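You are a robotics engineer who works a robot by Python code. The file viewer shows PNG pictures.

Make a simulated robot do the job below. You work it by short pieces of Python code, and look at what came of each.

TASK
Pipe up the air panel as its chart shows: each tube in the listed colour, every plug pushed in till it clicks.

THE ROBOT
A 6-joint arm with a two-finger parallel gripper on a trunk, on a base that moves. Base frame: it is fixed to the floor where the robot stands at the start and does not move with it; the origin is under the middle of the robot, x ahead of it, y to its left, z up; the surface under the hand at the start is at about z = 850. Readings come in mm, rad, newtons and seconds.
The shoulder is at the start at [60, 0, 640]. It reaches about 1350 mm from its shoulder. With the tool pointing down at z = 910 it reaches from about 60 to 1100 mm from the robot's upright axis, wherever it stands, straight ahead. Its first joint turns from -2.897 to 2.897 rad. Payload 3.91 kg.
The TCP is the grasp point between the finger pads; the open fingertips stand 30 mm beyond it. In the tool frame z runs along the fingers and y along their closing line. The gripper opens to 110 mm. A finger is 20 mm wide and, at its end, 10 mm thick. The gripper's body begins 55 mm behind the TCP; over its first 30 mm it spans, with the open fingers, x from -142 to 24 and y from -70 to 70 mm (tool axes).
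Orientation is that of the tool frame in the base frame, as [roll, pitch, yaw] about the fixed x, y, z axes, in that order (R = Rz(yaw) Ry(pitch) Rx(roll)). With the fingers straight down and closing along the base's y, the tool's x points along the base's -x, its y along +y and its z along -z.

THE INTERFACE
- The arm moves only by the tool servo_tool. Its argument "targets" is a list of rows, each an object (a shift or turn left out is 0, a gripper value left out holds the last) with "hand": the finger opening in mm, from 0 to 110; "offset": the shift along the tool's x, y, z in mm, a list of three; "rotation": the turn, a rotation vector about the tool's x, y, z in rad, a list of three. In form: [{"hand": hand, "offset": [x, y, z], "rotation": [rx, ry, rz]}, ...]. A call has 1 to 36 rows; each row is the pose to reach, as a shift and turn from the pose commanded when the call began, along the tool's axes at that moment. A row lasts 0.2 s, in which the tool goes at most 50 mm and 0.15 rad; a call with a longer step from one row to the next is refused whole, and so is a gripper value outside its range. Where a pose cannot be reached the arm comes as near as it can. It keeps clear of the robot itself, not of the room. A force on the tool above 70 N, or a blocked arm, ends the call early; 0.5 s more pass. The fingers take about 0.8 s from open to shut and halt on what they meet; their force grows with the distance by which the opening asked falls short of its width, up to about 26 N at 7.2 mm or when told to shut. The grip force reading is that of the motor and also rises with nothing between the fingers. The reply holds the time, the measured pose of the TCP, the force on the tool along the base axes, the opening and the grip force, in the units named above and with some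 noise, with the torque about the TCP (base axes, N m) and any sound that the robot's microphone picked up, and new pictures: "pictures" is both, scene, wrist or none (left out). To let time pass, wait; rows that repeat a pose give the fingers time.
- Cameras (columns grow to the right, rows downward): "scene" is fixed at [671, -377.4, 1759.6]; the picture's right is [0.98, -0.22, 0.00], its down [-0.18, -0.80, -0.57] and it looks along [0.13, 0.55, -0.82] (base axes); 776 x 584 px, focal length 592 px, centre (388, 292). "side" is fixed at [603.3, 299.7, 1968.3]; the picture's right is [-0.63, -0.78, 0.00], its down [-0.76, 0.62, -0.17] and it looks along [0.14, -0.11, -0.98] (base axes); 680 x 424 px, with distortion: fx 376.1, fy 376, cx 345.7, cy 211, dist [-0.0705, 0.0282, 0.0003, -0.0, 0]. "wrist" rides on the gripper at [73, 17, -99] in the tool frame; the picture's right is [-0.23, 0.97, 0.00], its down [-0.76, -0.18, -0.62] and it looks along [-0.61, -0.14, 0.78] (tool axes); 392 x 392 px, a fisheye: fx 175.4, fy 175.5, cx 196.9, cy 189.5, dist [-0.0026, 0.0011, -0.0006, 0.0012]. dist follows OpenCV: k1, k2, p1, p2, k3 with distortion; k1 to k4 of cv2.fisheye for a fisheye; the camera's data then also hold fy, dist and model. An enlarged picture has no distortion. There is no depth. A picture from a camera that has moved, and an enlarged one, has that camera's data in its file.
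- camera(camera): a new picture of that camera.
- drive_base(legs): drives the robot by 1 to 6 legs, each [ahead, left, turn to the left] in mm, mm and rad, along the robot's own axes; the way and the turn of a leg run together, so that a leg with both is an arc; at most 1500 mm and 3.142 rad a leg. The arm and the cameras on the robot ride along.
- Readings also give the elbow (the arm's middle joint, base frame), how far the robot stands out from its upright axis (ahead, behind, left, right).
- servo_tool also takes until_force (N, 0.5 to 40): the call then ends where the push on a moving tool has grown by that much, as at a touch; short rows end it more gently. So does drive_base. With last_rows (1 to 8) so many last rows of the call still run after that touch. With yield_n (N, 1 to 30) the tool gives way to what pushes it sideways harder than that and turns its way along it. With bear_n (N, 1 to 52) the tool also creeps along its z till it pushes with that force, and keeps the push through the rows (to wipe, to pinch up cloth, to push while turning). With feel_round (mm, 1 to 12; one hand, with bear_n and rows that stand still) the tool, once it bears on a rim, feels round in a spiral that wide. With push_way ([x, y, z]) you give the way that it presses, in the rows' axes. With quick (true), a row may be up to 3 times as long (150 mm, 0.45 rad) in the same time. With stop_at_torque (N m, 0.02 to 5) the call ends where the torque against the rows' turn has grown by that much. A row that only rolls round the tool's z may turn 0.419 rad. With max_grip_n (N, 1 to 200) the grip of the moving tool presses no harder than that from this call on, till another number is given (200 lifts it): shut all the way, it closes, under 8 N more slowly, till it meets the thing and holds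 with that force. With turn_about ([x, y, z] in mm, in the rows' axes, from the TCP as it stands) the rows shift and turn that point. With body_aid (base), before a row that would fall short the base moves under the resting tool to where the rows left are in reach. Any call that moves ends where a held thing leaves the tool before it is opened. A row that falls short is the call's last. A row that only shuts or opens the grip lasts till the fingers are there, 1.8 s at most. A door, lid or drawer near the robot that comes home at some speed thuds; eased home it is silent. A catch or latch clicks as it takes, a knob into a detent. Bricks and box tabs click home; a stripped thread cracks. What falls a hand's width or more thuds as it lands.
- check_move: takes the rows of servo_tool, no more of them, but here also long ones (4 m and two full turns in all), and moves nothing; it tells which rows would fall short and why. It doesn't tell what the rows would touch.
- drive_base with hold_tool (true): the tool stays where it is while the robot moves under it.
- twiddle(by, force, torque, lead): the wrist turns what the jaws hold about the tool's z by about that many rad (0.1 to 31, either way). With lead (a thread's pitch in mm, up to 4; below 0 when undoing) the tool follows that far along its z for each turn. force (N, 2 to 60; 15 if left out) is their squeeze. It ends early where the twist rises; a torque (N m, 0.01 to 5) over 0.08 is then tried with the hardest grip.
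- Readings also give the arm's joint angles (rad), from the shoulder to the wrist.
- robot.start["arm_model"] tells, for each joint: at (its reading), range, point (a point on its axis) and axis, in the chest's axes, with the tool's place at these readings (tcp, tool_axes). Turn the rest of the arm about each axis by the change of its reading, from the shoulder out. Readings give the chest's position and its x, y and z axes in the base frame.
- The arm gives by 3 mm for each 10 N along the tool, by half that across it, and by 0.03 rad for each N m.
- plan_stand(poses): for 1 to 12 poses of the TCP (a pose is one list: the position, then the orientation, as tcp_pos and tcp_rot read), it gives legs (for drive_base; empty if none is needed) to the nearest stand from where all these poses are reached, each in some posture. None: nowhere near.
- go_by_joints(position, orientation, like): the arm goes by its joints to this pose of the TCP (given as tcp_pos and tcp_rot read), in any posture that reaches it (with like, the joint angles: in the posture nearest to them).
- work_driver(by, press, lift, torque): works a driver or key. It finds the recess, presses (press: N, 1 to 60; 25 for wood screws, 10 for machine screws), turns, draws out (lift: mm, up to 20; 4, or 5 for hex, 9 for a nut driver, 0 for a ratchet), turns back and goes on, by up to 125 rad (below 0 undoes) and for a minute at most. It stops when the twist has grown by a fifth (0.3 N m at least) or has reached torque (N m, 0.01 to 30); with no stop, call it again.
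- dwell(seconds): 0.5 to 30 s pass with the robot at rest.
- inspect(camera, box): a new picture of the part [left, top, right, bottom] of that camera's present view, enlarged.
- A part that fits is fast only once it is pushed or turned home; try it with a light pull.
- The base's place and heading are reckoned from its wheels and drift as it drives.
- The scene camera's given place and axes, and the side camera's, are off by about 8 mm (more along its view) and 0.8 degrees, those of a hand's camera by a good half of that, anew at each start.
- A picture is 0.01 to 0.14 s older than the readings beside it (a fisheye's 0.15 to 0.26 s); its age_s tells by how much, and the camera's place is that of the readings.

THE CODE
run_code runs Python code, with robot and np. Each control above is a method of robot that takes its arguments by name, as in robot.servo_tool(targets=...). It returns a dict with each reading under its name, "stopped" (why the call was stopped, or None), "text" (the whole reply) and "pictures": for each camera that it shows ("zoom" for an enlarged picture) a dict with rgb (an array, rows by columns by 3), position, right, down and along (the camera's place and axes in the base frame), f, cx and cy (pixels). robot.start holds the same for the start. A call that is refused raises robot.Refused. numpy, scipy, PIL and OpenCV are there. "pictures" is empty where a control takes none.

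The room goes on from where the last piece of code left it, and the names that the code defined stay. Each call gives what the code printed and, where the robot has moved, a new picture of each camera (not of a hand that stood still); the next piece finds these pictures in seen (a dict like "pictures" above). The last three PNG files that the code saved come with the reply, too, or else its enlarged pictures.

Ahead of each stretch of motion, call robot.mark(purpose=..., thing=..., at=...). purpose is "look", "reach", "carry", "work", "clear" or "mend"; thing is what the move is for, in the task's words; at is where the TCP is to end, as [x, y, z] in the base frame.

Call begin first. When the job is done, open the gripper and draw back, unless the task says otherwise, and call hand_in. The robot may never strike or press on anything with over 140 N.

Request:
begin()

```text
The code runs in /workdir/runs/start0.
time: 0.0
tcp_pos: [554.6, 305.8, 1181.1]
tcp_rot: [-3.139, -0.002, -3.141]
ft_force: [0.1, 0.1, 0.1]
wrist_torque: [0.02, -0.01, -0.04]
finger_gap: 110.1
gripper_force: 0.2
joint angles: [-0.557, 0.009, 0.0, 1.36, -0.002, 1.773, 0.557]
elbow: [103.4, 27.8, 1229.3]
robot x, y, heading: [-1.8, -3.0, -0.007]
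stands out: [698.0, 305.0, 377.0, 305.0]
chest position: [61.9, 0.5, 639.7]
chest axes: [[1.0, 0.0, -0.0027], [0.0, 1.0, -0.0011], [0.0027, 0.0011, 1.0]]
at 0 s; pictures: scene, wrist, side
```

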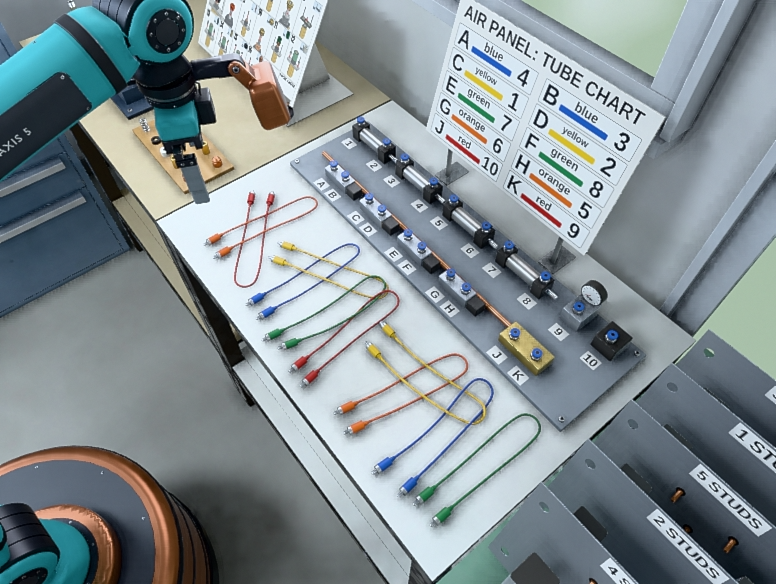

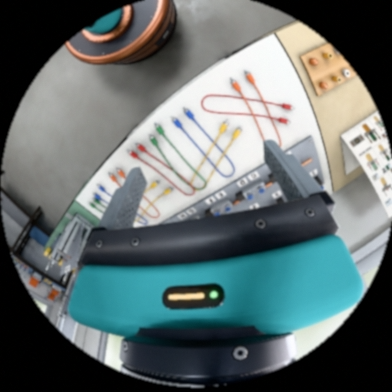

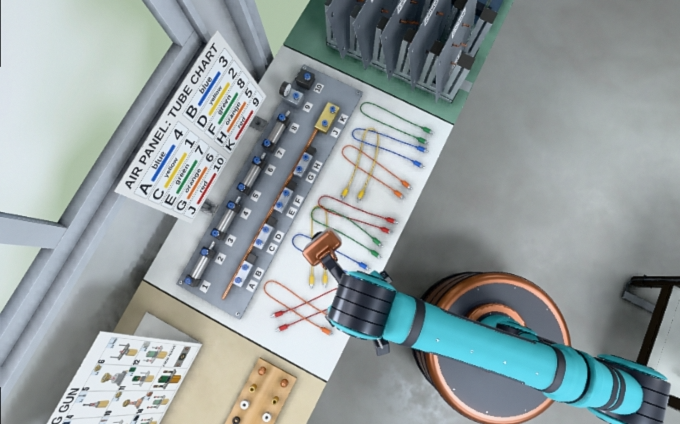

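```python
import numpy as np, cv2
from PIL import Image
print(robot.start.keys())
print(robot.start['arm_model'])
for k,v in robot.start['pictures'].items():
    print(k,{a:b for a,b in v.items() if a!='rgb'})
r=robot.inspect(camera='scene',box=[420,0,680,260])
print({a:b for a,b in r['pictures']['zoom'].items() if a!='rgb'}, r['pictures']['zoom']['rgb'].shape)
r=robot.inspect(camera='scene',box=[190,170,410,390])
r=robot.inspect(camera='scene',box=[320,310,560,550])
```

```text
dict_keys(['stopped', 'text', 'time', 'tcp_pos', 'tcp_rot', 'ft_force', 'wrist_torque', 'finger_gap', 'gripper_force', 'joint angles', 'elbow', 'robot x, y, heading', 'stands out', 'chest position', 'chest axes', 'pictures', 'arm_model'])
{'at': [-0.55693, 0.00855, 0.0, 1.35909, -0.00087, 1.77238, 0.55676], 'range': [[-2.86234, 2.86234], [-1.46608, 2.05949], [0.0, 0.0], [0.03491, 2.56563], [-2.86234, 2.86234], [-2.00713, 2.00713], [-3.00197, 3.00197]], 'point': [[-1.3, -0.5, -149.3], [-1.7, -0.7, 0.7], [-0.9, -0.1, 178.5], [40.2, 25.8, 593.2], [177.7, 111.4, 674.3], [486.8, 304.0, 750.4], [487.1, 304.1, 680.4]], 'axis': [[0.0027, 0.0011, -1.0], [-0.5286, 0.8489, -0.0005], [0.0, 0.0, 0.0], [-0.5286, 0.8489, -0.0005], [0.8309, 0.5175, 0.2045], [-0.5285, 0.849, -0.0014], [0.0044, 0.0011, -1.0]], 'slides': [False, False, False, False, False, False, False], 'tcp': [487.7, 304.2, 545.4], 'tool_axes': [[-1.0, 0.0, -0.0044], [-0.0001, 1.0, 0.0011], [0.0044, 0.0011, -1.0]]}
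scene {'position': array([ 671. , -377.4, 1759.6]), 'right': array([ 0.9753, -0.2211,  0.    ]), 'down': array([-0.1818, -0.8022, -0.5687]), 'along': array([ 0.1257,  0.5546, -0.8226]), 'f': 592.4, 'cx': 388.0, 'cy': 292.0, 'age_s': 0.058}
wrist {'position': array([ 480.9,  324.3, 1279.5]), 'right': array([2.259e-01, 9.742e-01, 5.000e-04]), 'down': array([ 0.7626, -0.1771,  0.6221]), 'along': array([ 0.6061, -0.1401, -0.7829]), 'f': 175.4, 'cx': 196.9, 'cy': 189.5, 'fy': 175.5, 'dist': array([-0.0026,  0.0011, -0.0006,  0.0012]), 'model': 'fisheye', 'age_s': 0.159}
side {'position': array([ 603.3,  299.7, 1968.3]), 'right': array([-0.6314, -0.7754,  0.    ]), 'down': array([-0.7635,  0.6217, -0.1749]), 'along': array([ 0.1356, -0.1104, -0.9846]), 'f': 376.1, 'cx': 345.7, 'cy': 211.0, 'fy': 376.0, 'dist': array([-0.0705,  0.0282,  0.0003, -0.    ,  0.    ]), 'model': 'radial', 'age_s': 0.076}
{'position': array([ 671. , -377.4, 1759.6]), 'right': array([ 0.9753, -0.2211,  0.    ]), 'down': array([-0.1818, -0.8022, -0.5687]), 'along': array([ 0.1257,  0.5546, -0.8226]), 'f': 1330.6, 'cx': 24.1, 'cy': 655.9, 'age_s': 0.058} (584, 776, 3)
at 0 s; pictures: 002_zoom.png, 003_zoom.png, 004_zoom.png
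```

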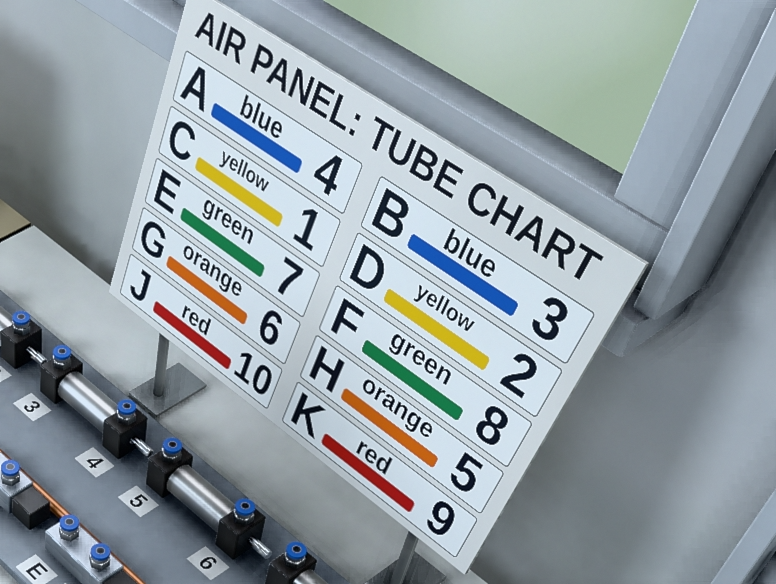

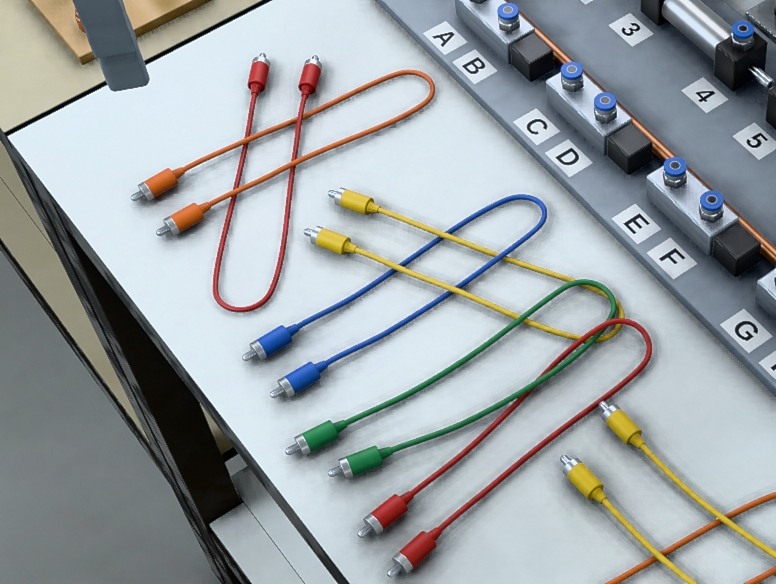

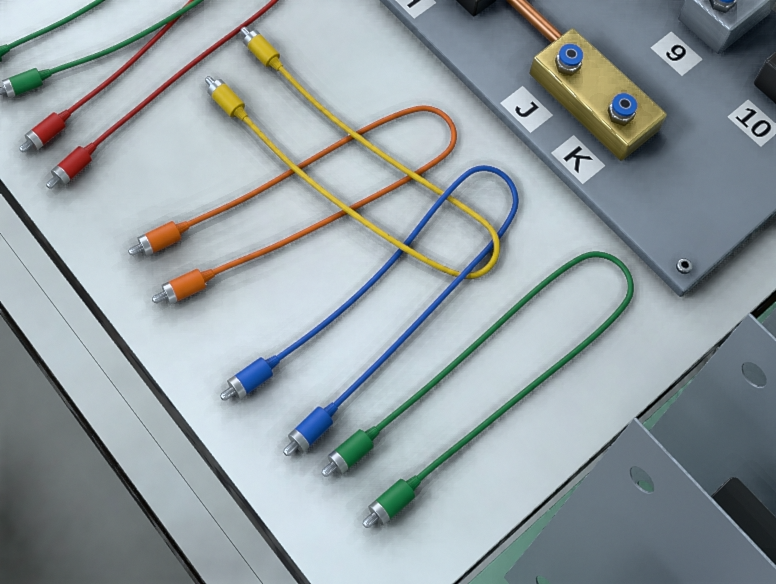

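```python
Z={}
def zoom(cam,box,name=None):
    r=robot.inspect(camera=cam,box=box)
    p=r['pictures']['zoom']
    if name: Z[name]=p
    return p
p=zoom('scene',[360,445,470,535],'s_plug1'); print({a:b for a,b in p.items() if a!='rgb'})
p=zoom('scene',[490,270,640,385],'s_JK')
p=zoom('scene',[285,100,445,220],'s_AB')
```

```text
{'position': array([ 671. , -377.4, 1759.6]), 'right': array([ 0.9753, -0.2211,  0.    ]), 'down': array([-0.1818, -0.8022, -0.5687]), 'along': array([ 0.1257,  0.5546, -0.8226]), 'f': 3843.8, 'cx': 212.8, 'cy': -992.8, 'age_s': 0.058}
at 0 s; pictures: 005_zoom.png, 006_zoom.png, 007_zoom.png
```

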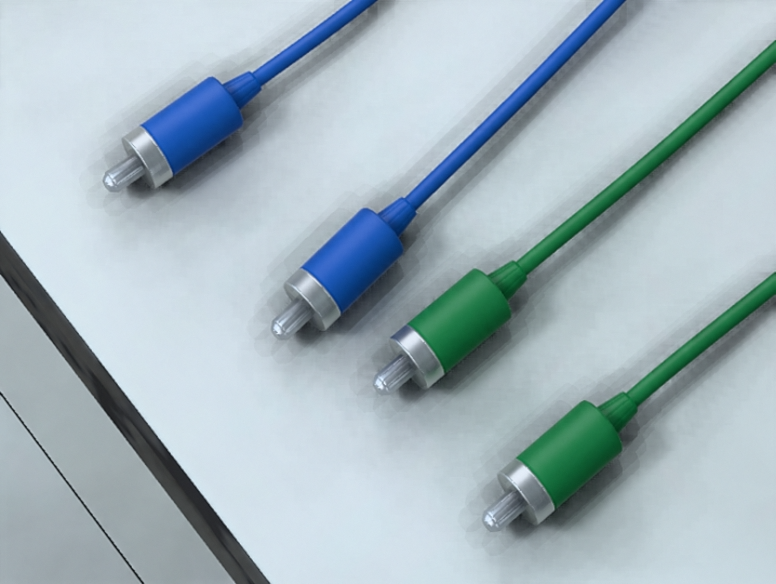

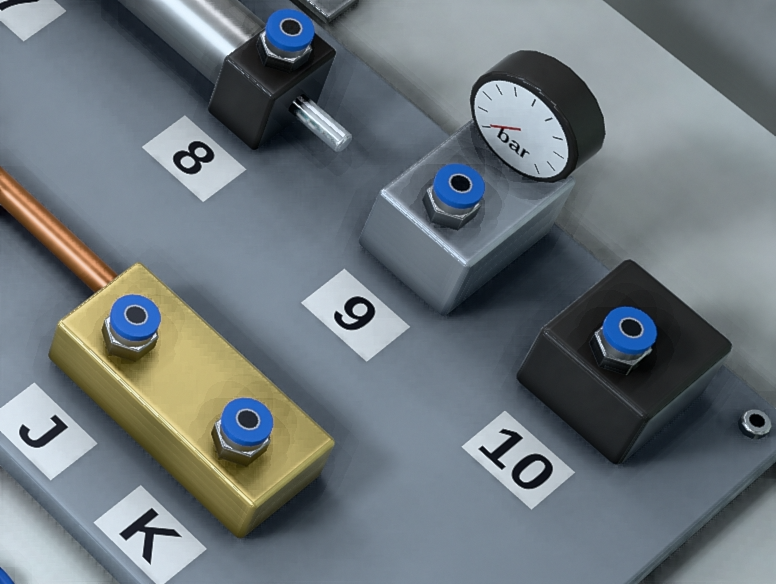

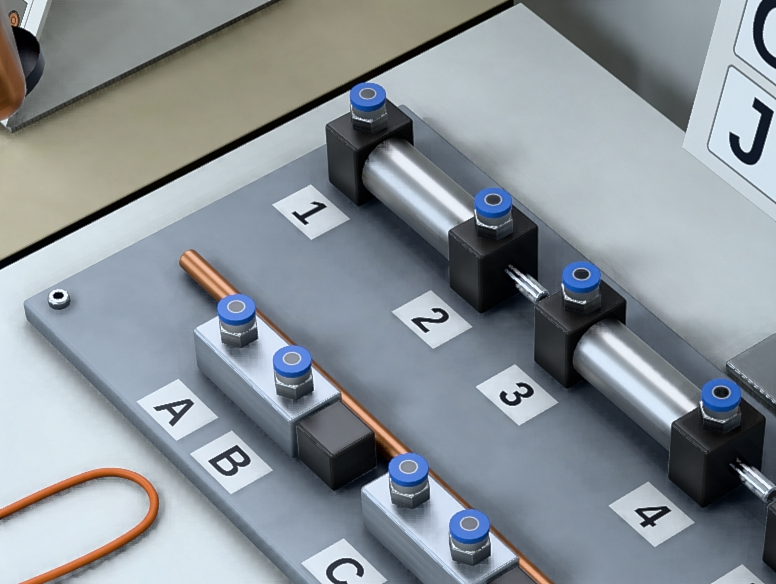

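```python
p=zoom('side',[240,55,400,175],'d_JK'); print({a:b for a,b in p.items() if a!='rgb'},p['rgb'].shape)
p=zoom('side',[165,190,325,330],'d_AB')
p=zoom('side',[300,90,450,230],'d_t')
```

```text
{'position': array([ 603.3,  299.7, 1968.3]), 'right': array([-0.6314, -0.7754,  0.    ]), 'down': array([-0.7635,  0.6217, -0.1749]), 'along': array([ 0.1356, -0.1104, -0.9846]), 'f': 1298.2, 'cx': 430.5, 'cy': 547.8, 'age_s': 0.076} (423, 680, 3)
at 0 s; pictures: 008_zoom.png, 009_zoom.png, 010_zoom.png
```

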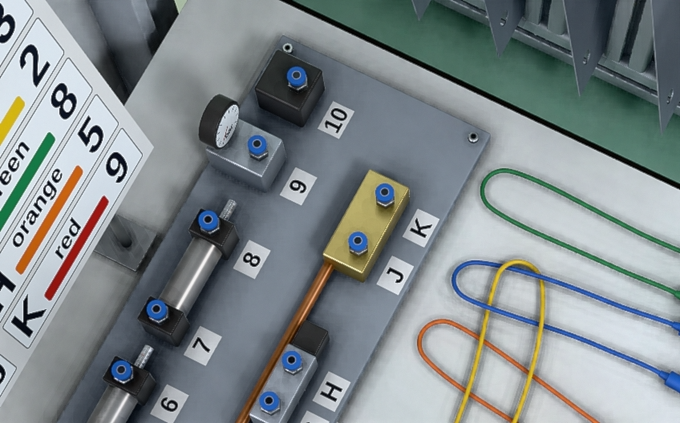

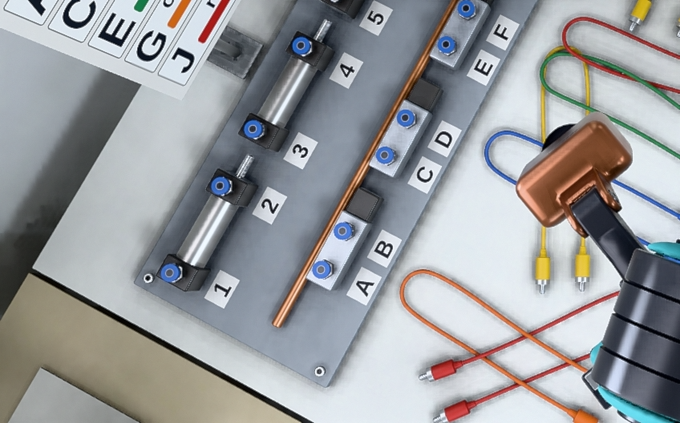

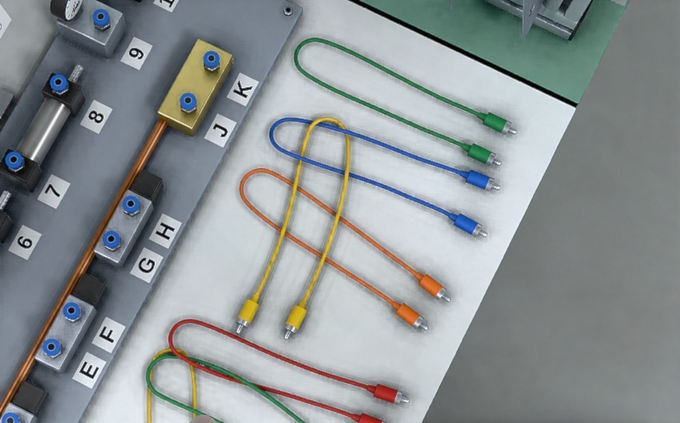

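```python
from scipy.spatial.transform import Rotation as Rot
from scipy.optimize import least_squares
np.set_printoptions(precision=2,suppress=True,linewidth=160)
def camR(p):
    R=np.array([p['right'],p['down'],p['along']],float)
    u,s,vt=np.linalg.svd(R); return u@vt
def nrm(p,uv):
    uv=np.asarray(uv,float)
    return np.stack([(uv[...,0]-p['cx'])/p['f'],(uv[...,1]-p['cy'])/p.get('fy',p['f'])],-1)
def ray(p,uv):
    n=nrm(p,uv); d=np.array([n[0],n[1],1.0])@camR(p); return d/np.linalg.norm(d)
def onz(p,uv,z):
    d=ray(p,uv); return p['position']+d*(z-p['position'][2])/d[2]
def proj(p,X):
    q=(np.asarray(X,float)-p['position'])@camR(p).T
    return np.stack([q[...,0]/q[...,2]*p['f']+p['cx'],q[...,1]/q[...,2]*p.get('fy',p['f'])+p['cy']],-1)
def tri(rays):
    A=np.zeros((3,3));b=np.zeros(3)
    for o,d in rays:
        M=np.eye(3)-np.outer(d,d);A+=M;b+=M@o
    X=np.linalg.solve(A,b)
    return X,[np.linalg.norm((np.eye(3)-np.outer(d,d))@(X-o)) for o,d in rays]
S0=robot.start['pictures']['scene']; D0=robot.start['pictures']['side']
def projD(p,X):
    q=(np.asarray(X,float)-p['position'])@camR(p).T
    x,y=q[0]/q[2],q[1]/q[2]; k1,k2,p1,p2,k3=p['dist']; r2=x*x+y*y; g=1+k1*r2+k2*r2*r2+k3*r2**3
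    return np.array([(x*g+2*p1*x*y+p2*(r2+2*x*x))*p['f']+p['cx'],(y*g+p1*(r2+2*y*y)+2*p2*x*y)*p['fy']+p['cy']])
ports_px={'A':(333,166),'B':(346,177),'C':(369,198),'D':(382,210),'E':(408,234),'F':(422,247),'G':(450,273),'H':(466,288),'J':(515,332),'K':(537,353),
'1':(360,120),'2':(386,142),'3':(405,157),'4':(433,181),'5':(454,198),'6':(486,226),'7':(508,245),'8':(546,276),'9':(579,307),'10':(613,335)}
def ring(p,uv,rad):
    im=p['rgb'].astype(float)
    m=((im[...,2]-im[...,0]>70)&(im[...,2]>110)).astype(np.uint8)
    n,l,st,c=cv2.connectedComponentsWithStats(m)
    best=None
    for i in range(1,n):
        if st[i,4]<100: continue
        d=np.linalg.norm(c[i]-uv)
        if best is None or d<best[0]: best=(d,i)
    mm=(l==best[1]).astype(np.uint8)
    cs,h=cv2.findContours(mm,cv2.RETR_CCOMP,cv2.CHAIN_APPROX_NONE)
    cs=sorted(cs,key=lambda c:-len(c))
    eo=cv2.fitEllipse(cs[0]); ei=cv2.fitEllipse(cs[1]) if len(cs)>1 and len(cs[1])>10 else None
    return eo,ei
PO={}
for k,uv in ports_px.items():
    p=zoom('scene',[uv[0]-32,uv[1]-24,uv[0]+32,uv[1]+24])
    eo,ei=ring(p,np.array([388,292]),0)
    X=onz(p,ei[0],905)
    u=projD(D0,X)
    q=zoom('side',[int(u[0]-28),int(u[1]-18),int(u[0]+28),int(u[1]+18)])
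    eo2,ei2=ring(q,proj(q,X),0)
    X,e=tri([(p['position'],ray(p,ei[0])),(q['position'],ray(q,ei2[0]))])
    d1=(X-p['position'])@p['along']; d2=(X-q['position'])@q['along']
    PO[k]=dict(s=nrm(p,ei[0]),d=nrm(q,ei2[0]),X=X)
    print(k,X,np.round(e,2),'outer',max(eo[1])*d1/p['f'],'inner',max(ei[1])*d1/p['f'],max(eo2[1])*d2/q['f'])
```

```text
A [775.43 537.25 910.23] [12.2 12.2] outer 16.430414863277477 inner 7.866433165806536 17.11343819937901
B [792.05 500.56 910.99] [11.47 11.47] outer 16.330954937394424 inner 7.881020769351028 17.034440900968743
C [825.24 427.18 912.76] [10.12 10.12] outer 16.332120368623208 inner 7.838038506925996 16.78825503764603
D [841.89 390.63 913.57] [9.53 9.53] outer 16.24952871727399 inner 7.831096428383187 16.66598665457483
E [874.88 317.57 915.36] [8.17 8.17] outer 16.272896733741714 inner 7.827697919136492 16.50296465161108
F [891.3  281.06 916.38] [7.53 7.53] outer 16.151407911124753 inner 7.85556435961734 16.479710567975403
G [924.08 208.15 918.6 ] [6.29 6.29] outer 16.18654805847148 inner 7.8717406741289615 16.31831466852553
H [940.39 171.77 919.8 ] [5.7 5.7] outer 16.202807835714918 inner 7.864376448077732 16.312791445095108
J [988.77  63.02 923.78] [3.82 3.82] outer 16.246446469324653 inner 7.943685099601914 16.118436613950315
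K [1008.8    17.94  925.51] [3.14 3.14] outer 16.350049832046263 inner 8.018417062118946 16.05234400068345
1 [855.83 643.04 925.53] [14.38 14.38] outer 16.274789143536363 inner 7.882313338594409 17.438953507999788
2 [892.96 560.93 927.02] [12.82 12.82] outer 16.241309773478896 inner 7.7979262255140664 17.234922518439266
3 [917.63 506.24 928.07] [11.82 11.82] outer 16.290805944310886 inner 7.778762854437094 17.03419326018173
4 [954.55 424.32 929.8 ] [10.37 10.37] outer 16.226070080122938 inner 7.766205919050233 16.849213499926172
5 [979.17 369.89 931.04] [9.5 9.5] outer 16.314001022315416 inner 7.819164379233442 16.618730749775807
6 [1015.62  288.07  933.24] [8.08 8.08] outer 16.28823352110856 inner 7.829731838792665 16.531855787421442
7 [1039.88  233.79  934.72] [7.19 7.19] outer 16.438420669018686 inner 7.805178105380206 16.528942316634073
8 [1076.   152.5  937.3] [5.94 5.94] outer 16.579768381403728 inner 7.91601920056388 16.401611668015942
9 [1104.31   78.93  939.54] [4.8 4.8] outer 16.772720342502993 inner 8.022900425126293 16.388485261811418
10 [1132.64   14.41  942.24] [3.9 3.9] outer 17.10827318609794 inner 8.133301756543094 16.310467664716644
at 0 s; pictures: 048_zoom.png, 049_zoom.png, 050_zoom.png
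```

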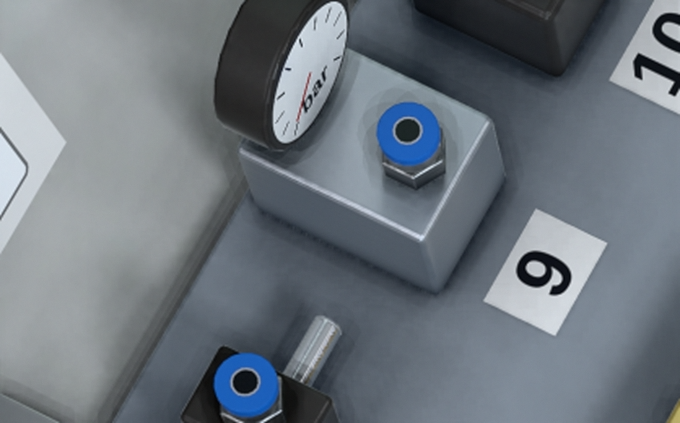

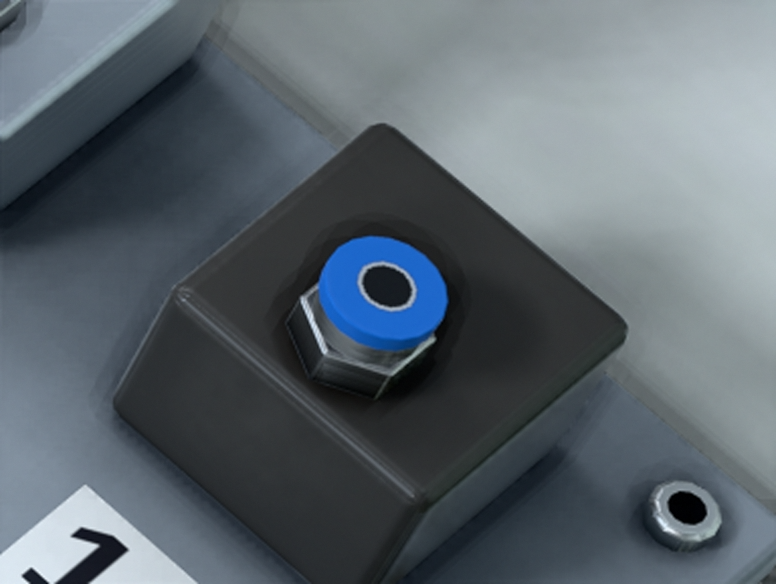

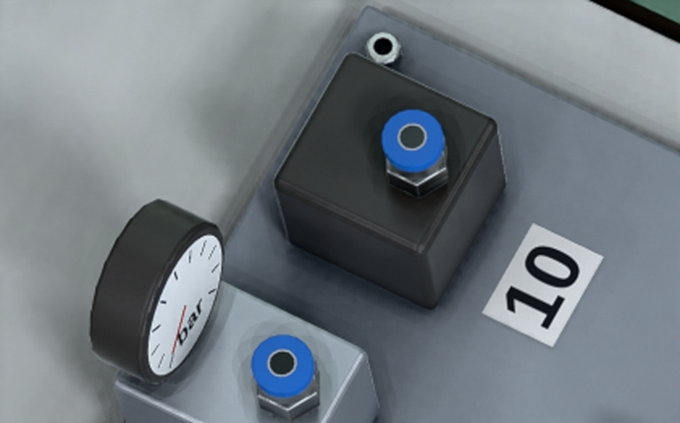

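```python
p=zoom('scene',[140,110,270,215],'s_grip')
p=zoom('side',[290,215,440,365],'d_grip')
p=zoom('wrist',[90,20,350,260],'w0'); print({a:b for a,b in p.items() if a!='rgb'},p['rgb'].shape)
```

```text
{'position': array([ 480.9,  324.3, 1279.5]), 'right': array([0.23, 0.97, 0.  ]), 'down': array([ 0.76, -0.18,  0.62]), 'along': array([ 0.61, -0.14, -0.78]), 'f': 91.4, 'cx': 195.8, 'cy': 195.8, 'age_s': 0.159} (392, 392, 3)
at 0 s; pictures: 051_zoom.png, 052_zoom.png, 053_zoom.png
```

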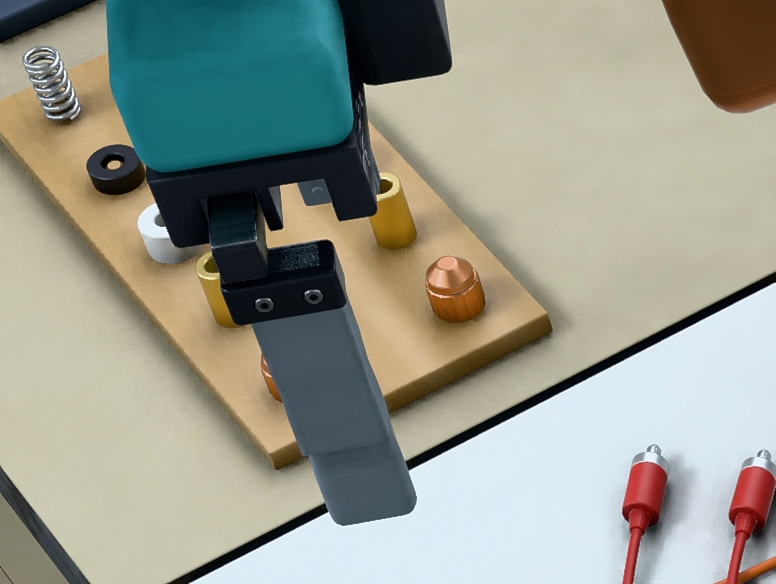

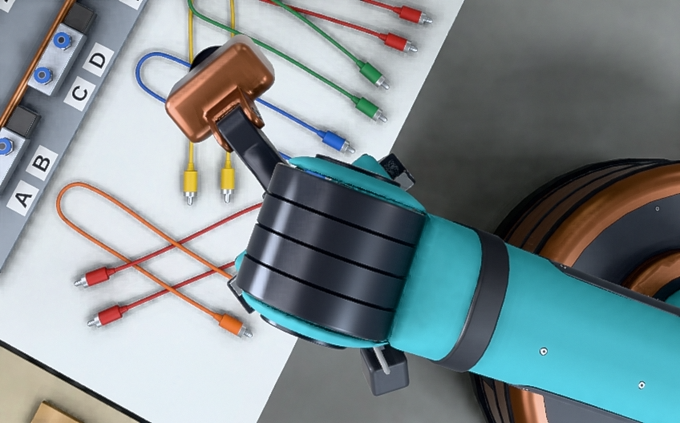

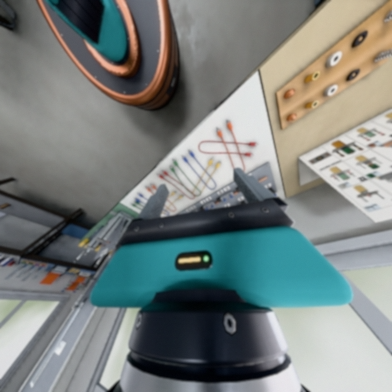

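```python
p=zoom('scene',[180,30,320,135],'s_or')
p=zoom('scene',[165,155,235,210],'s_tip')
p=zoom('side',[290,220,365,285],'d_or')
```

```text
at 0 s; pictures: 054_zoom.png, 055_zoom.png, 056_zoom.png
```

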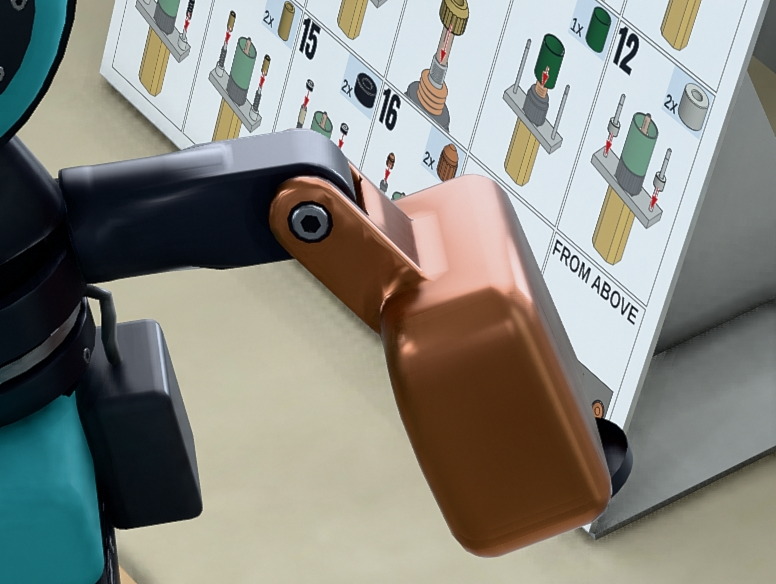

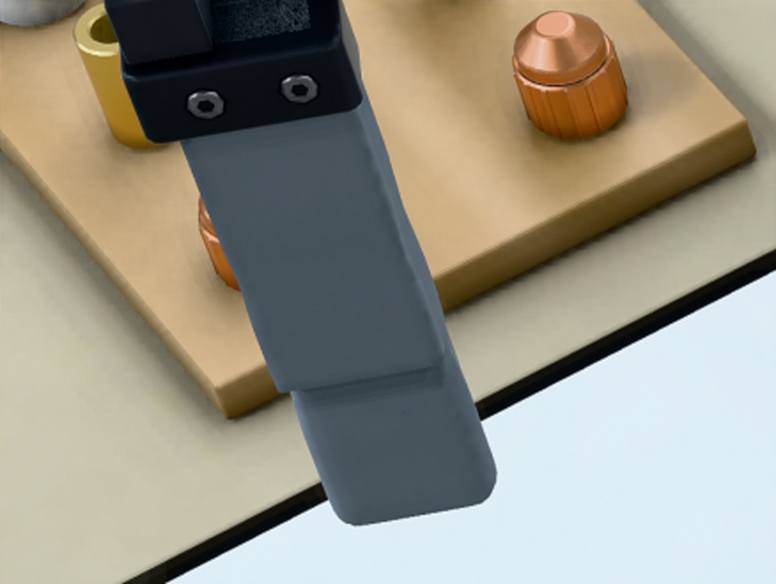

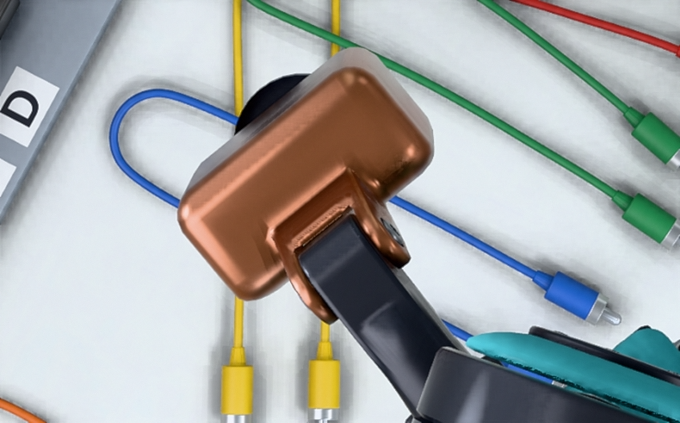

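```python
p=zoom('wrist',[190,60,310,180],'w1'); print({a:b for a,b in p.items() if a!='rgb'},p['rgb'].shape)
p=zoom('wrist',[100,100,220,220],'w2'); print({a:b for a,b in p.items() if a!='rgb'},p['rgb'].shape)
p=zoom('scene',[0,0,300,225],'s_arm')
```

```text
{'position': array([ 480.9,  324.3, 1279.5]), 'right': array([0.23, 0.97, 0.  ]), 'down': array([ 0.76, -0.18,  0.62]), 'along': array([ 0.61, -0.14, -0.78]), 'f': 366.3, 'cx': 24.6, 'cy': 411.7, 'age_s': 0.159} (392, 392, 3)
{'position': array([ 480.9,  324.3, 1279.5]), 'right': array([0.23, 0.97, 0.  ]), 'down': array([ 0.76, -0.18,  0.62]), 'along': array([ 0.61, -0.14, -0.78]), 'f': 470.2, 'cx': 323.5, 'cy': 299.0, 'age_s': 0.159} (392, 392, 3)
at 0 s; pictures: 057_zoom.png, 058_zoom.png, 059_zoom.png
```

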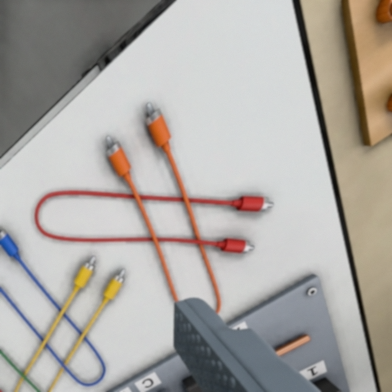

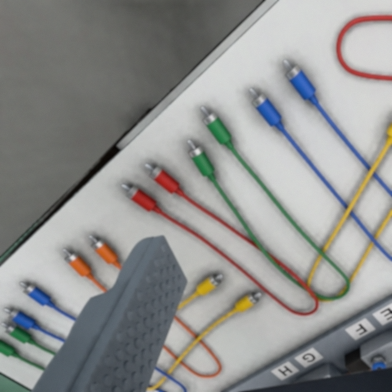

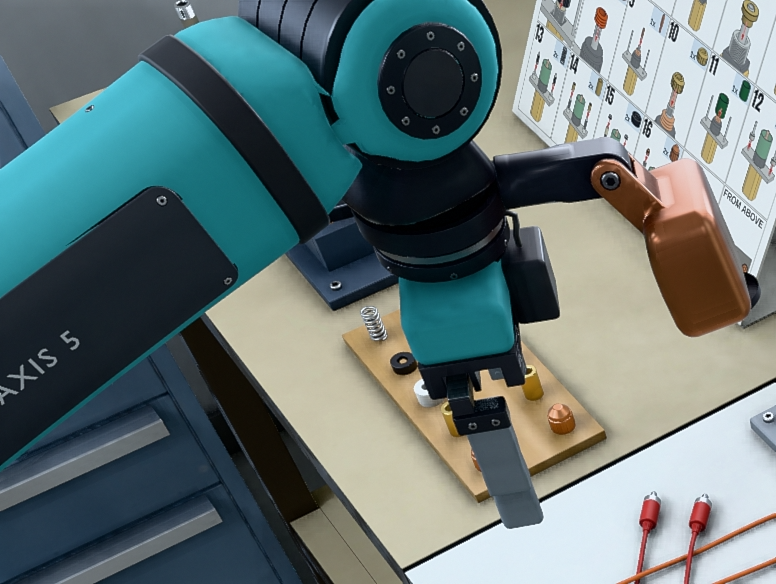

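```python
def colmask(rgb,col):
    hsv=cv2.cvtColor(np.ascontiguousarray(rgb),cv2.COLOR_RGB2HSV).astype(float)
    h=hsv[...,0]*2; s=hsv[...,1]/255; v=hsv[...,2]/255
    hc={'red':357,'orange':21,'yellow':50,'green':142,'blue':220}[col]
    hw={'red':13,'orange':13,'yellow':14,'green':30,'blue':18}[col]
    dh=np.abs((h-hc+180)%360-180)
    return np.clip((s-0.28)/0.3,0,1)*(dh<hw)*(v>0.15)
PL=dict(R=8.0,Lc=6.0,Lb=30.0,Lt=9.0,r1=4.0,r2=2.8,Ls=12.0,rs=3.0)
_th=np.linspace(0,2*np.pi,40,endpoint=False)
def circ(c,a,r):
    e1=np.cross(a,[0.3,0.2,0.93]); e1/=np.linalg.norm(e1); e2=np.cross(a,e1)
    return c+r*(np.outer(np.cos(_th),e1)+np.outer(np.sin(_th),e2))
def render(p,F,a,g,box,pf=proj):
    # F: centre of collar front face; a: unit axis toward tip. returns colour mask in box
    x0,y0,x1,y1=box; SS=3
    im=np.zeros(((y1-y0)*SS,(x1-x0)*SS),np.uint8)
    parts=[(-g['Lb']-g['Lt']-6,-g['Lb']-g['Lt'],2,2,255),(-g['Lb']-g['Lt'],-g['Lb'],g['r2'],g['r1'],255),(-g['Lb'],-g['Lc'],g['R'],g['R'],255),(-g['Lc'],0,g['R'],g['R'],0)]
    if (p['position']-F)@a<-g['Lc']: parts=parts[::-1]
    for s0,s1,ra,rb,val in parts:
        P=np.vstack([circ(F+a*s0,a,ra),circ(F+a*s1,a,rb)])
        uv=(pf(p,P)-[x0,y0]+0.5)*SS-0.5
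        h=cv2.convexHull((uv*16).astype(np.int32))
        cv2.fillConvexPoly(im,h,int(val),cv2.LINE_AA,4)
    return cv2.resize(im,(x1-x0,y1-y0),interpolation=cv2.INTER_AREA)/255.
def draw_plug(p,F,a,g=None,img=None,col=(255,0,255),pf=proj):
    g=g or PL
    if img is None: img=np.ascontiguousarray(p['rgb'].copy())
    for s0,s1,ra,rb in [(-g['Lb']-g['Lt'],-g['Lb'],g['r2'],g['r1']),(-g['Lb'],-g['Lc'],g['R'],g['R']),(-g['Lc'],0,g['R'],g['R']),(0,g['Ls'],g['rs'],g['rs'])]:
        P=np.vstack([circ(F+a*s0,a,ra),circ(F+a*s1,a,rb)])
        h=cv2.convexHull((pf(p,P)*16).astype(np.int32))
        cv2.polylines(img,[h],True,col,1,cv2.LINE_AA,4)
    return img
def axis(yaw,pit=0): return np.array([np.cos(yaw)*np.cos(pit),np.sin(yaw)*np.cos(pit),np.sin(pit)])
def fit_flat(p,col,F0,yaw0,free=()):
    m=colmask(p['rgb'],col)
    c=proj(p,F0-axis(yaw0)*20); sc=p['f']/((F0-p['position'])@p['along']); w=int(36*sc)
    H,W=m.shape
    box=[max(0,int(c[0])-w),max(0,int(c[1])-w),min(W,int(c[0])+w),min(H,int(c[1])+w)]
    mm=m[box[1]:box[3],box[0]:box[2]]
    x=np.array([F0[0],F0[1],yaw0*30]+[PL[k] for k in free])
    for sg in (3*sc,1*sc,0.4*sc):
        mb=cv2.GaussianBlur(mm,(0,0),sg)
        def res(x):
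            g=dict(PL); g.update(zip(free,x[3:]))
            return (cv2.GaussianBlur(render(p,np.array([x[0],x[1],F0[2]]),axis(x[2]/30),g,box),(0,0),sg)-mb)[::2,::2].ravel()
        for it in range(6):
            r=res(x); n=len(x) if sg<2*sc else 3
            J=np.stack([(res(x+0.25*np.eye(len(x))[i])-res(x-0.25*np.eye(len(x))[i]))/0.5 for i in range(n)],1)
            dx=np.linalg.solve(J.T@J+1e-3*np.eye(n),-J.T@r); x[:n]+=dx
            if np.abs(dx).max()<0.02: break
    return np.array([x[0],x[1],F0[2]]),x[2]/30,dict(zip(free,x[3:]))
# tip and rear pixels in the full scene picture
def z2full(p,uv): return nrm(p,uv)*S0['f']+[S0['cx'],S0['cy']]
def cv3(uv): return (np.array(uv)-[388,292])*220/584+[300,280]
def cv4(uv): return (np.array(uv)-[388,292])*240/584+[440,430]
raw={'r1a':('red',cv3((262,54)),cv3((257,93))),'r1b':('red',cv3((316,57)),cv3((306,96))),
'o1a':('orange',cv3((133,197)),cv3((180,173))),'o1b':('orange',cv3((158,233)),cv3((205,208))),
'y1a':('yellow',cv3((330,193)),cv3((376,208))),'y1b':('yellow',cv3((305,232)),cv3((352,248))),
'b1a':('blue',cv3((244,358)),cv3((292,331))),'b1b':('blue',cv3((271,395)),cv3((320,368))),
'g1a':('green',cv3((287,452)),cv3((338,426))),'g1b':('green',cv3((330,474)),cv3((383,454))),
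'r2a':('red',cv3((360,535)),cv3((407,498))),'r2b':('red',cv3((389,575)),cv3((433,536))),
'y2a':('yellow',cv4((244,30)),cv4((277,65))),'y2b':('yellow',cv4((208,78)),cv4((242,115))),
'o2a':('orange',cv4((130,252)),cv4((182,229))),'o2b':('orange',cv4((153,301)),cv4((207,276))),
'b2a':('blue',cv4((222,398)),cv4((272,364))),'b2b':('blue',cv4((286,454)),cv4((331,411))),
'g2a':('green',cv4((324,474)),cv4((372,434))),'g2b':('green',cv4((365,525)),cv4((414,484)))}
PG={}
for k,(col,t,b) in raw.items():
    T=onz(S0,t,858);B=onz(S0,b,858); yaw=np.arctan2(*(T-B)[[1,0]])
    c=(t+b)/2
    p=zoom('scene',[int(c[0]-48),int(c[1]-36),int(c[0]+48),int(c[1]+36)],'ps_'+k)
    F,yaw,g=fit_flat(p,col,T-axis(yaw)*12,yaw,free=('R','Lb'))
    PG[k]=dict(col=col,F=F,yaw=yaw)
    print(k,F,round(np.degrees(yaw),1),g, np.linalg.norm(T-B))
im=draw_plug(p,F,axis(yaw)); Image.fromarray(im).save('a.png')
```

```text
r1a [587.53 538.15 858.  ] 75.9 {'R': np.float64(6.623123178724134), 'Lb': np.float64(26.568505894336095)} 41.75973935635015
r1b [627.46 526.55 858.  ] 72.0 {'R': np.float64(6.672064717740379), 'Lb': np.float64(26.397627194201323)} 41.72654775455158
o1a [488.12 422.53 858.  ] -152.2 {'R': np.float64(6.904854241611456), 'Lb': np.float64(27.17233498182642)} 38.64951655075494
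o1b [504.78 385.63 858.  ] -153.6 {'R': np.float64(6.898407873003204), 'Lb': np.float64(26.886479467625282)} 38.44638385751745
y1a [629.55 389.1  858.  ] 144.4 {'R': np.float64(6.697988421714394), 'Lb': np.float64(26.877606796247694)} 38.035752101688495
y1b [608.58 356.69 858.  ] 143.5 {'R': np.float64(6.7341242519158735), 'Lb': np.float64(26.825454037100208)} 38.44928695252553
b1a [556.28 262.43 858.  ] -154.2 {'R': np.float64(6.958212297822884), 'Lb': np.float64(27.00519925186574)} 37.70929682941202
b1b [571.94 228.27 858.  ] -155.3 {'R': np.float64(6.889986507272516), 'Lb': np.float64(27.008932154247947)} 37.66717248335362
g1a [577.81 181.24 858.  ] -161.3 {'R': np.float64(6.730212349966854), 'Lb': np.float64(26.71217163683389)} 37.38003066918595
g1b [603.52 157.9  858.  ] -168.2 {'R': np.float64(6.726406176068911), 'Lb': np.float64(26.766614285911142)} 36.58951736070169
r2a [616.03 111.34 858.  ] -148.6 {'R': np.float64(6.841368277079806), 'Lb': np.float64(26.827077296374785)} 38.58861257229005
r2b [630.45  79.99 858.  ] -145.4 {'R': np.float64(6.905332591407125), 'Lb': np.float64(26.7998513778456)} 37.48015202063797
y2a [784.43 163.02 858.  ] 116.8 {'R': np.float64(6.820485067463816), 'Lb': np.float64(26.87884269668745)} 38.216746377472994
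y2b [750.62 128.4  858.  ] 117.6 {'R': np.float64(6.8224559783674685), 'Lb': np.float64(26.926363628892208)} 38.85400433503275
o2a [677.71  17.75 858.  ] -164.7 {'R': np.float64(6.931724531854681), 'Lb': np.float64(27.04167477449686)} 37.87706362858865
o2b [687.15 -18.43 858.  ] -166.4 {'R': np.float64(6.880910677635929), 'Lb': np.float64(27.044938983531782)} 38.87349327365024
b2a [717.3  -89.69 858.  ] -156.9 {'R': np.float64(6.8887719416600985), 'Lb': np.float64(27.041465977316477)} 38.21494480781186
b2b [ 747.79 -131.09  858.  ] -149.1 {'R': np.float64(6.987872652344062), 'Lb': np.float64(27.016456420502205)} 38.695723328185416
g2a [ 767.92 -148.51  858.  ] -154.1 {'R': np.float64(6.783260789975337), 'Lb': np.float64(26.813504868770384)} 38.70522771057323
g2b [ 784.59 -182.76  858.  ] -154.0 {'R': np.float64(6.762020909729694), 'Lb': np.float64(26.823251981200773)} 38.824104065443784
at 0 s; pictures: a.png
```

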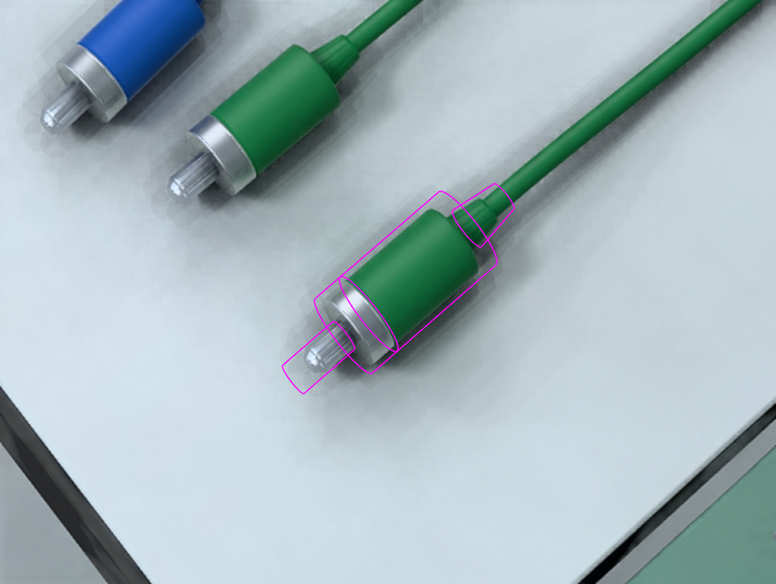

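```python
PL=dict(R=6.9,Lc=5.0,Lb=26.0,Lt=8.0,r1=3.4,r2=2.5,Ls=10.0,rs=2.5)
for k in PG:
    p=Z['ps_'+k]; g=PG[k]
    F,yaw,_=fit_flat(p,g['col'],g['F']-axis(g['yaw'])*1,g['yaw'])
    g['F']=F;g['yaw']=yaw
    g['s']=nrm(p,proj(p,F-axis(yaw)*15))
im=draw_plug(p,F,axis(yaw)); Image.fromarray(cv2.resize(im[150:420,230:590],None,fx=2,fy=2)).save('a.png')
# side camera: predict with an affine correction from ports
sidepx={'r1a':('d_AB',(443,370)),'r1b':('d_AB',(456,411)),'y1a':('d_AB',(543,268)),'y1b':('d_AB',(583,265)),'o1a':('d_grip',(231,324)),
'b1b':('d_grip',(334,140)),'g1a':('d_grip',(366,107)),'g1b':('d_grip',(371,73)),'r2a':('d_grip',(395,42)),'r2b':('d_t',(386,393)),
'y2a':('d_t',(248,312)),'y2b':('d_t',(295,318)),'o2a':('d_t',(408,315)),'o2b':('d_t',(431,286)),'b2a':('d_t',(465,224)),'b2b':('d_t',(478,180)),'g2a':('d_t',(479,154)),'g2b':('d_t',(494,123))}
tiles=[]
for k,(zn,uv) in sidepx.items():
    X=onz(Z[zn],uv,858); u=projD(D0,X); g=PG[k]
    q=zoom('side',[int(u[0]-40),int(u[1]-25),int(u[0]+40),int(u[1]+25)],'pd_'+k)
    F,yaw,_=fit_flat(q,g['col'],X+axis(g['yaw'])*15,g['yaw'])
    g['d']=nrm(q,proj(q,F-axis(yaw)*15))
    print(k,F,F-g['F'],np.degrees(yaw-g['yaw']).round(1))
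    c=proj(q,F-axis(yaw)*15).astype(int)
    tiles.append(draw_plug(q,F,axis(yaw))[c[1]-75:c[1]+75,c[0]-75:c[0]+75])
Image.fromarray(np.vstack([np.hstack(tiles[i*6:i*6+6]) for i in range(3)])).save('b.png')
```

```text
r1a [650.66 529.16 858.  ] [63.39 -7.89  0.  ] -5.9
r1b [611.07 542.53 858.  ] [-16.05  16.98   0.  ] 1.5
y1a [648.7 390.7 858. ] [18.25  2.26  0.  ] -4.0
y1b [626.31 358.93 858.  ] [16.86  2.91  0.  ] -3.2
o1a [507.93 431.83 858.  ] [18.8   8.69  0.  ] -4.4
b1b [584.51 232.4  858.  ] [11.57  3.65 -0.  ] -2.2
g1a [588.49 184.51 858.  ] [9.73 2.92 0.  ] -2.1
g1b [613.42 159.82 858.  ] [8.89 1.68 0.  ] -2.1
r2a [623.95 112.87 858.  ] [7.04 0.97 0.  ] -2.4
r2b [637.15  80.76 858.  ] [5.85 0.16 0.  ] -2.6
y2a [795.13 156.15 858.  ] [10.21 -5.89  0.  ] -2.4
y2b [759.82 122.53 858.  ] [ 8.69 -4.89  0.  ] -2.7
o2a [682.53  15.48 858.  ] [ 3.74 -2.57  0.  ] -2.5
o2b [690.7  -21.68 858.  ] [ 2.47 -3.53  0.  ] -2.3
b2a [718.06 -94.57 858.  ] [-0.26 -5.33  0.  ] -2.4
b2b [ 747.15 -137.56  858.  ] [-1.6  -7.06  0.  ] -2.5
g2a [ 766.79 -156.2   858.  ] [-2.04 -8.14  0.  ] -2.4
g2b [ 782.26 -191.51  858.  ] [-3.24 -9.2   0.  ] -2.3
at 0 s; pictures: a.png, b.png
```

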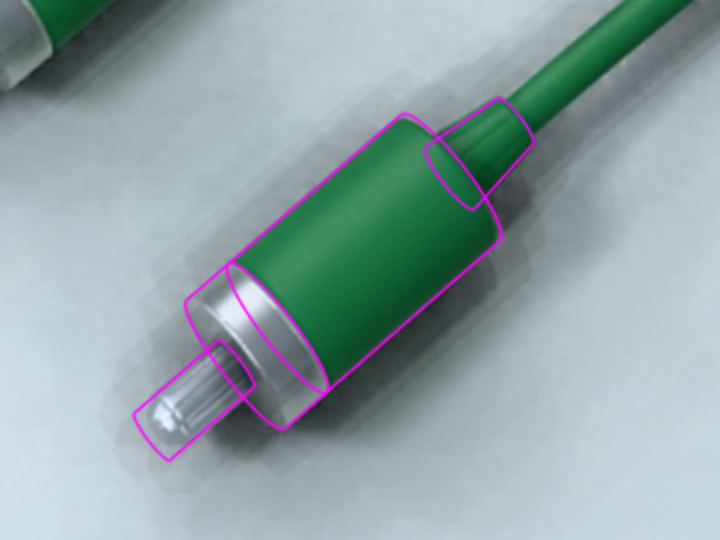

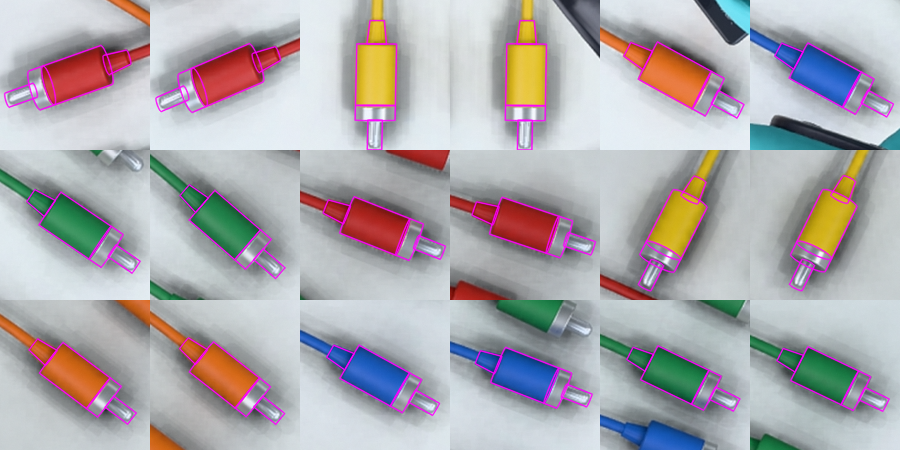

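```python
PG['r1a']['d'],PG['r1b']['d']=PG['r1b']['d'],PG['r1a']['d']
wpx={'o1a':('w1',(158,131)),'o1b':('w1',(119,162)),'r1a':('w1',(251,204)),'r1b':('w1',(233,246)),
'b1a':('w2',(302,85)),'b1b':('w2',(269,113)),'g1a':('w2',(219,131)),'g1b':('w2',(203,165)),'r2a':('w2',(166,183)),'r2b':('w2',(143,199)),
'y2a':('w2',(243,303)),'y2b':('w2',(205,286)),'o2a':('w2',(108,255)),'o2b':('w2',(80,268))}
tiles=[]
for k,(zn,uv) in wpx.items():
    g=PG[k]; q=Z[zn]; X=onz(q,uv,858)
    F,yaw,_=fit_flat(q,g['col'],X+axis(g['yaw'])*15,g['yaw'])
    g['w']=nrm(q,proj(q,F-axis(yaw)*15))
    print(k,F,F-g['F'],np.degrees(yaw-g['yaw']).round(1))
def TR(r): return Rot.from_euler('xyz',r['tcp_rot']).as_matrix()
st=robot.start
T0=np.array(st['tcp_pos']);R0=TR(st)
W0=st['pictures']['wrist']
print(R0.T@(W0['position']-T0), camR(W0)@R0)
# finger silhouette in the scene zoom
p=Z['s_tip']; im=p['rgb'].astype(float)
g=im.mean(2)
for v in (410,440,470): print(v,[ (u,int(g[v,u])) for u in range(290,335,3)])
for u in (380,420,460): print(u,[ (v,int(g[v,u])) for v in range(500,530,2)])
```

```text
o1a [501.36 435.33 858.  ] [12.22 12.19  0.  ] -2.8
o1b [516.99 398.86 858.  ] [11.26 12.72  0.  ] -1.6
r1a [600.36 545.11 858.  ] [13.09  8.06  0.  ] -1.0
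r1b [639.26 532.68 858.  ] [12.14  7.13  0.  ] -2.0
b1a [564.96 276.98 858.  ] [ 7.68 14.04 -0.  ] -1.5
b1b [579.45 242.88 858.  ] [ 6.52 14.13 -0.  ] -1.1
g1a [584.1  196.65 858.  ] [ 5.35 15.07  0.  ] -1.8
g1b [609.25 173.84 858.  ] [ 4.72 15.7   0.  ] -2.7
r2a [620.11 127.45 858.  ] [ 3.2  15.55  0.  ] -1.2
r2b [633.91  96.82 858.  ] [ 2.61 16.22  0.  ] -1.0
y2a [785.07 173.65 858.  ] [ 0.15 11.61  0.  ] -1.1
y2b [752.01 139.87 858.  ] [ 0.88 12.44  0.  ] -1.3
o2a [677.85  35.7  858.  ] [-0.94 17.65  0.  ] -4.3
o2b [687.14  -1.23 858.  ] [-1.1  16.92  0.  ] -1.5
[ 73.89  18.29 -98.3 ] [[-0.23  0.97 -0.  ]
 [-0.76 -0.18 -0.62]
 [-0.61 -0.14  0.78]]
410 [(290, 135), (293, 141), (296, 129), (299, 117), (302, 103), (305, 92), (308, 89), (311, 85), (314, 84), (317, 82), (320, 81), (323, 82), (326, 82), (329, 83), (332, 84)]
440 [(290, 175), (293, 175), (296, 174), (299, 175), (302, 176), (305, 155), (308, 116), (311, 109), (314, 99), (317, 93), (320, 91), (323, 89), (326, 89), (329, 86), (332, 84)]
470 [(290, 187), (293, 186), (296, 186), (299, 186), (302, 187), (305, 187), (308, 186), (311, 186), (314, 187), (317, 147), (320, 113), (323, 102), (326, 95), (329, 91), (332, 89)]
380 [(500, 83), (502, 82), (504, 81), (506, 81), (508, 80), (510, 79), (512, 79), (514, 80), (516, 79), (518, 80), (520, 66), (522, 149), (524, 231), (526, 235), (528, 234)]
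420 [(500, 82), (502, 80), (504, 81), (506, 81), (508, 81), (510, 81), (512, 75), (514, 101), (516, 225), (518, 239), (520, 235), (522, 234), (524, 234), (526, 236), (528, 234)]
460 [(500, 81), (502, 80), (504, 83), (506, 60), (508, 196), (510, 237), (512, 235), (514, 234), (516, 234), (518, 233), (520, 234), (522, 235), (524, 234), (526, 234), (528, 235)]
at 0 s; pictures: none, as the robot has not moved
```

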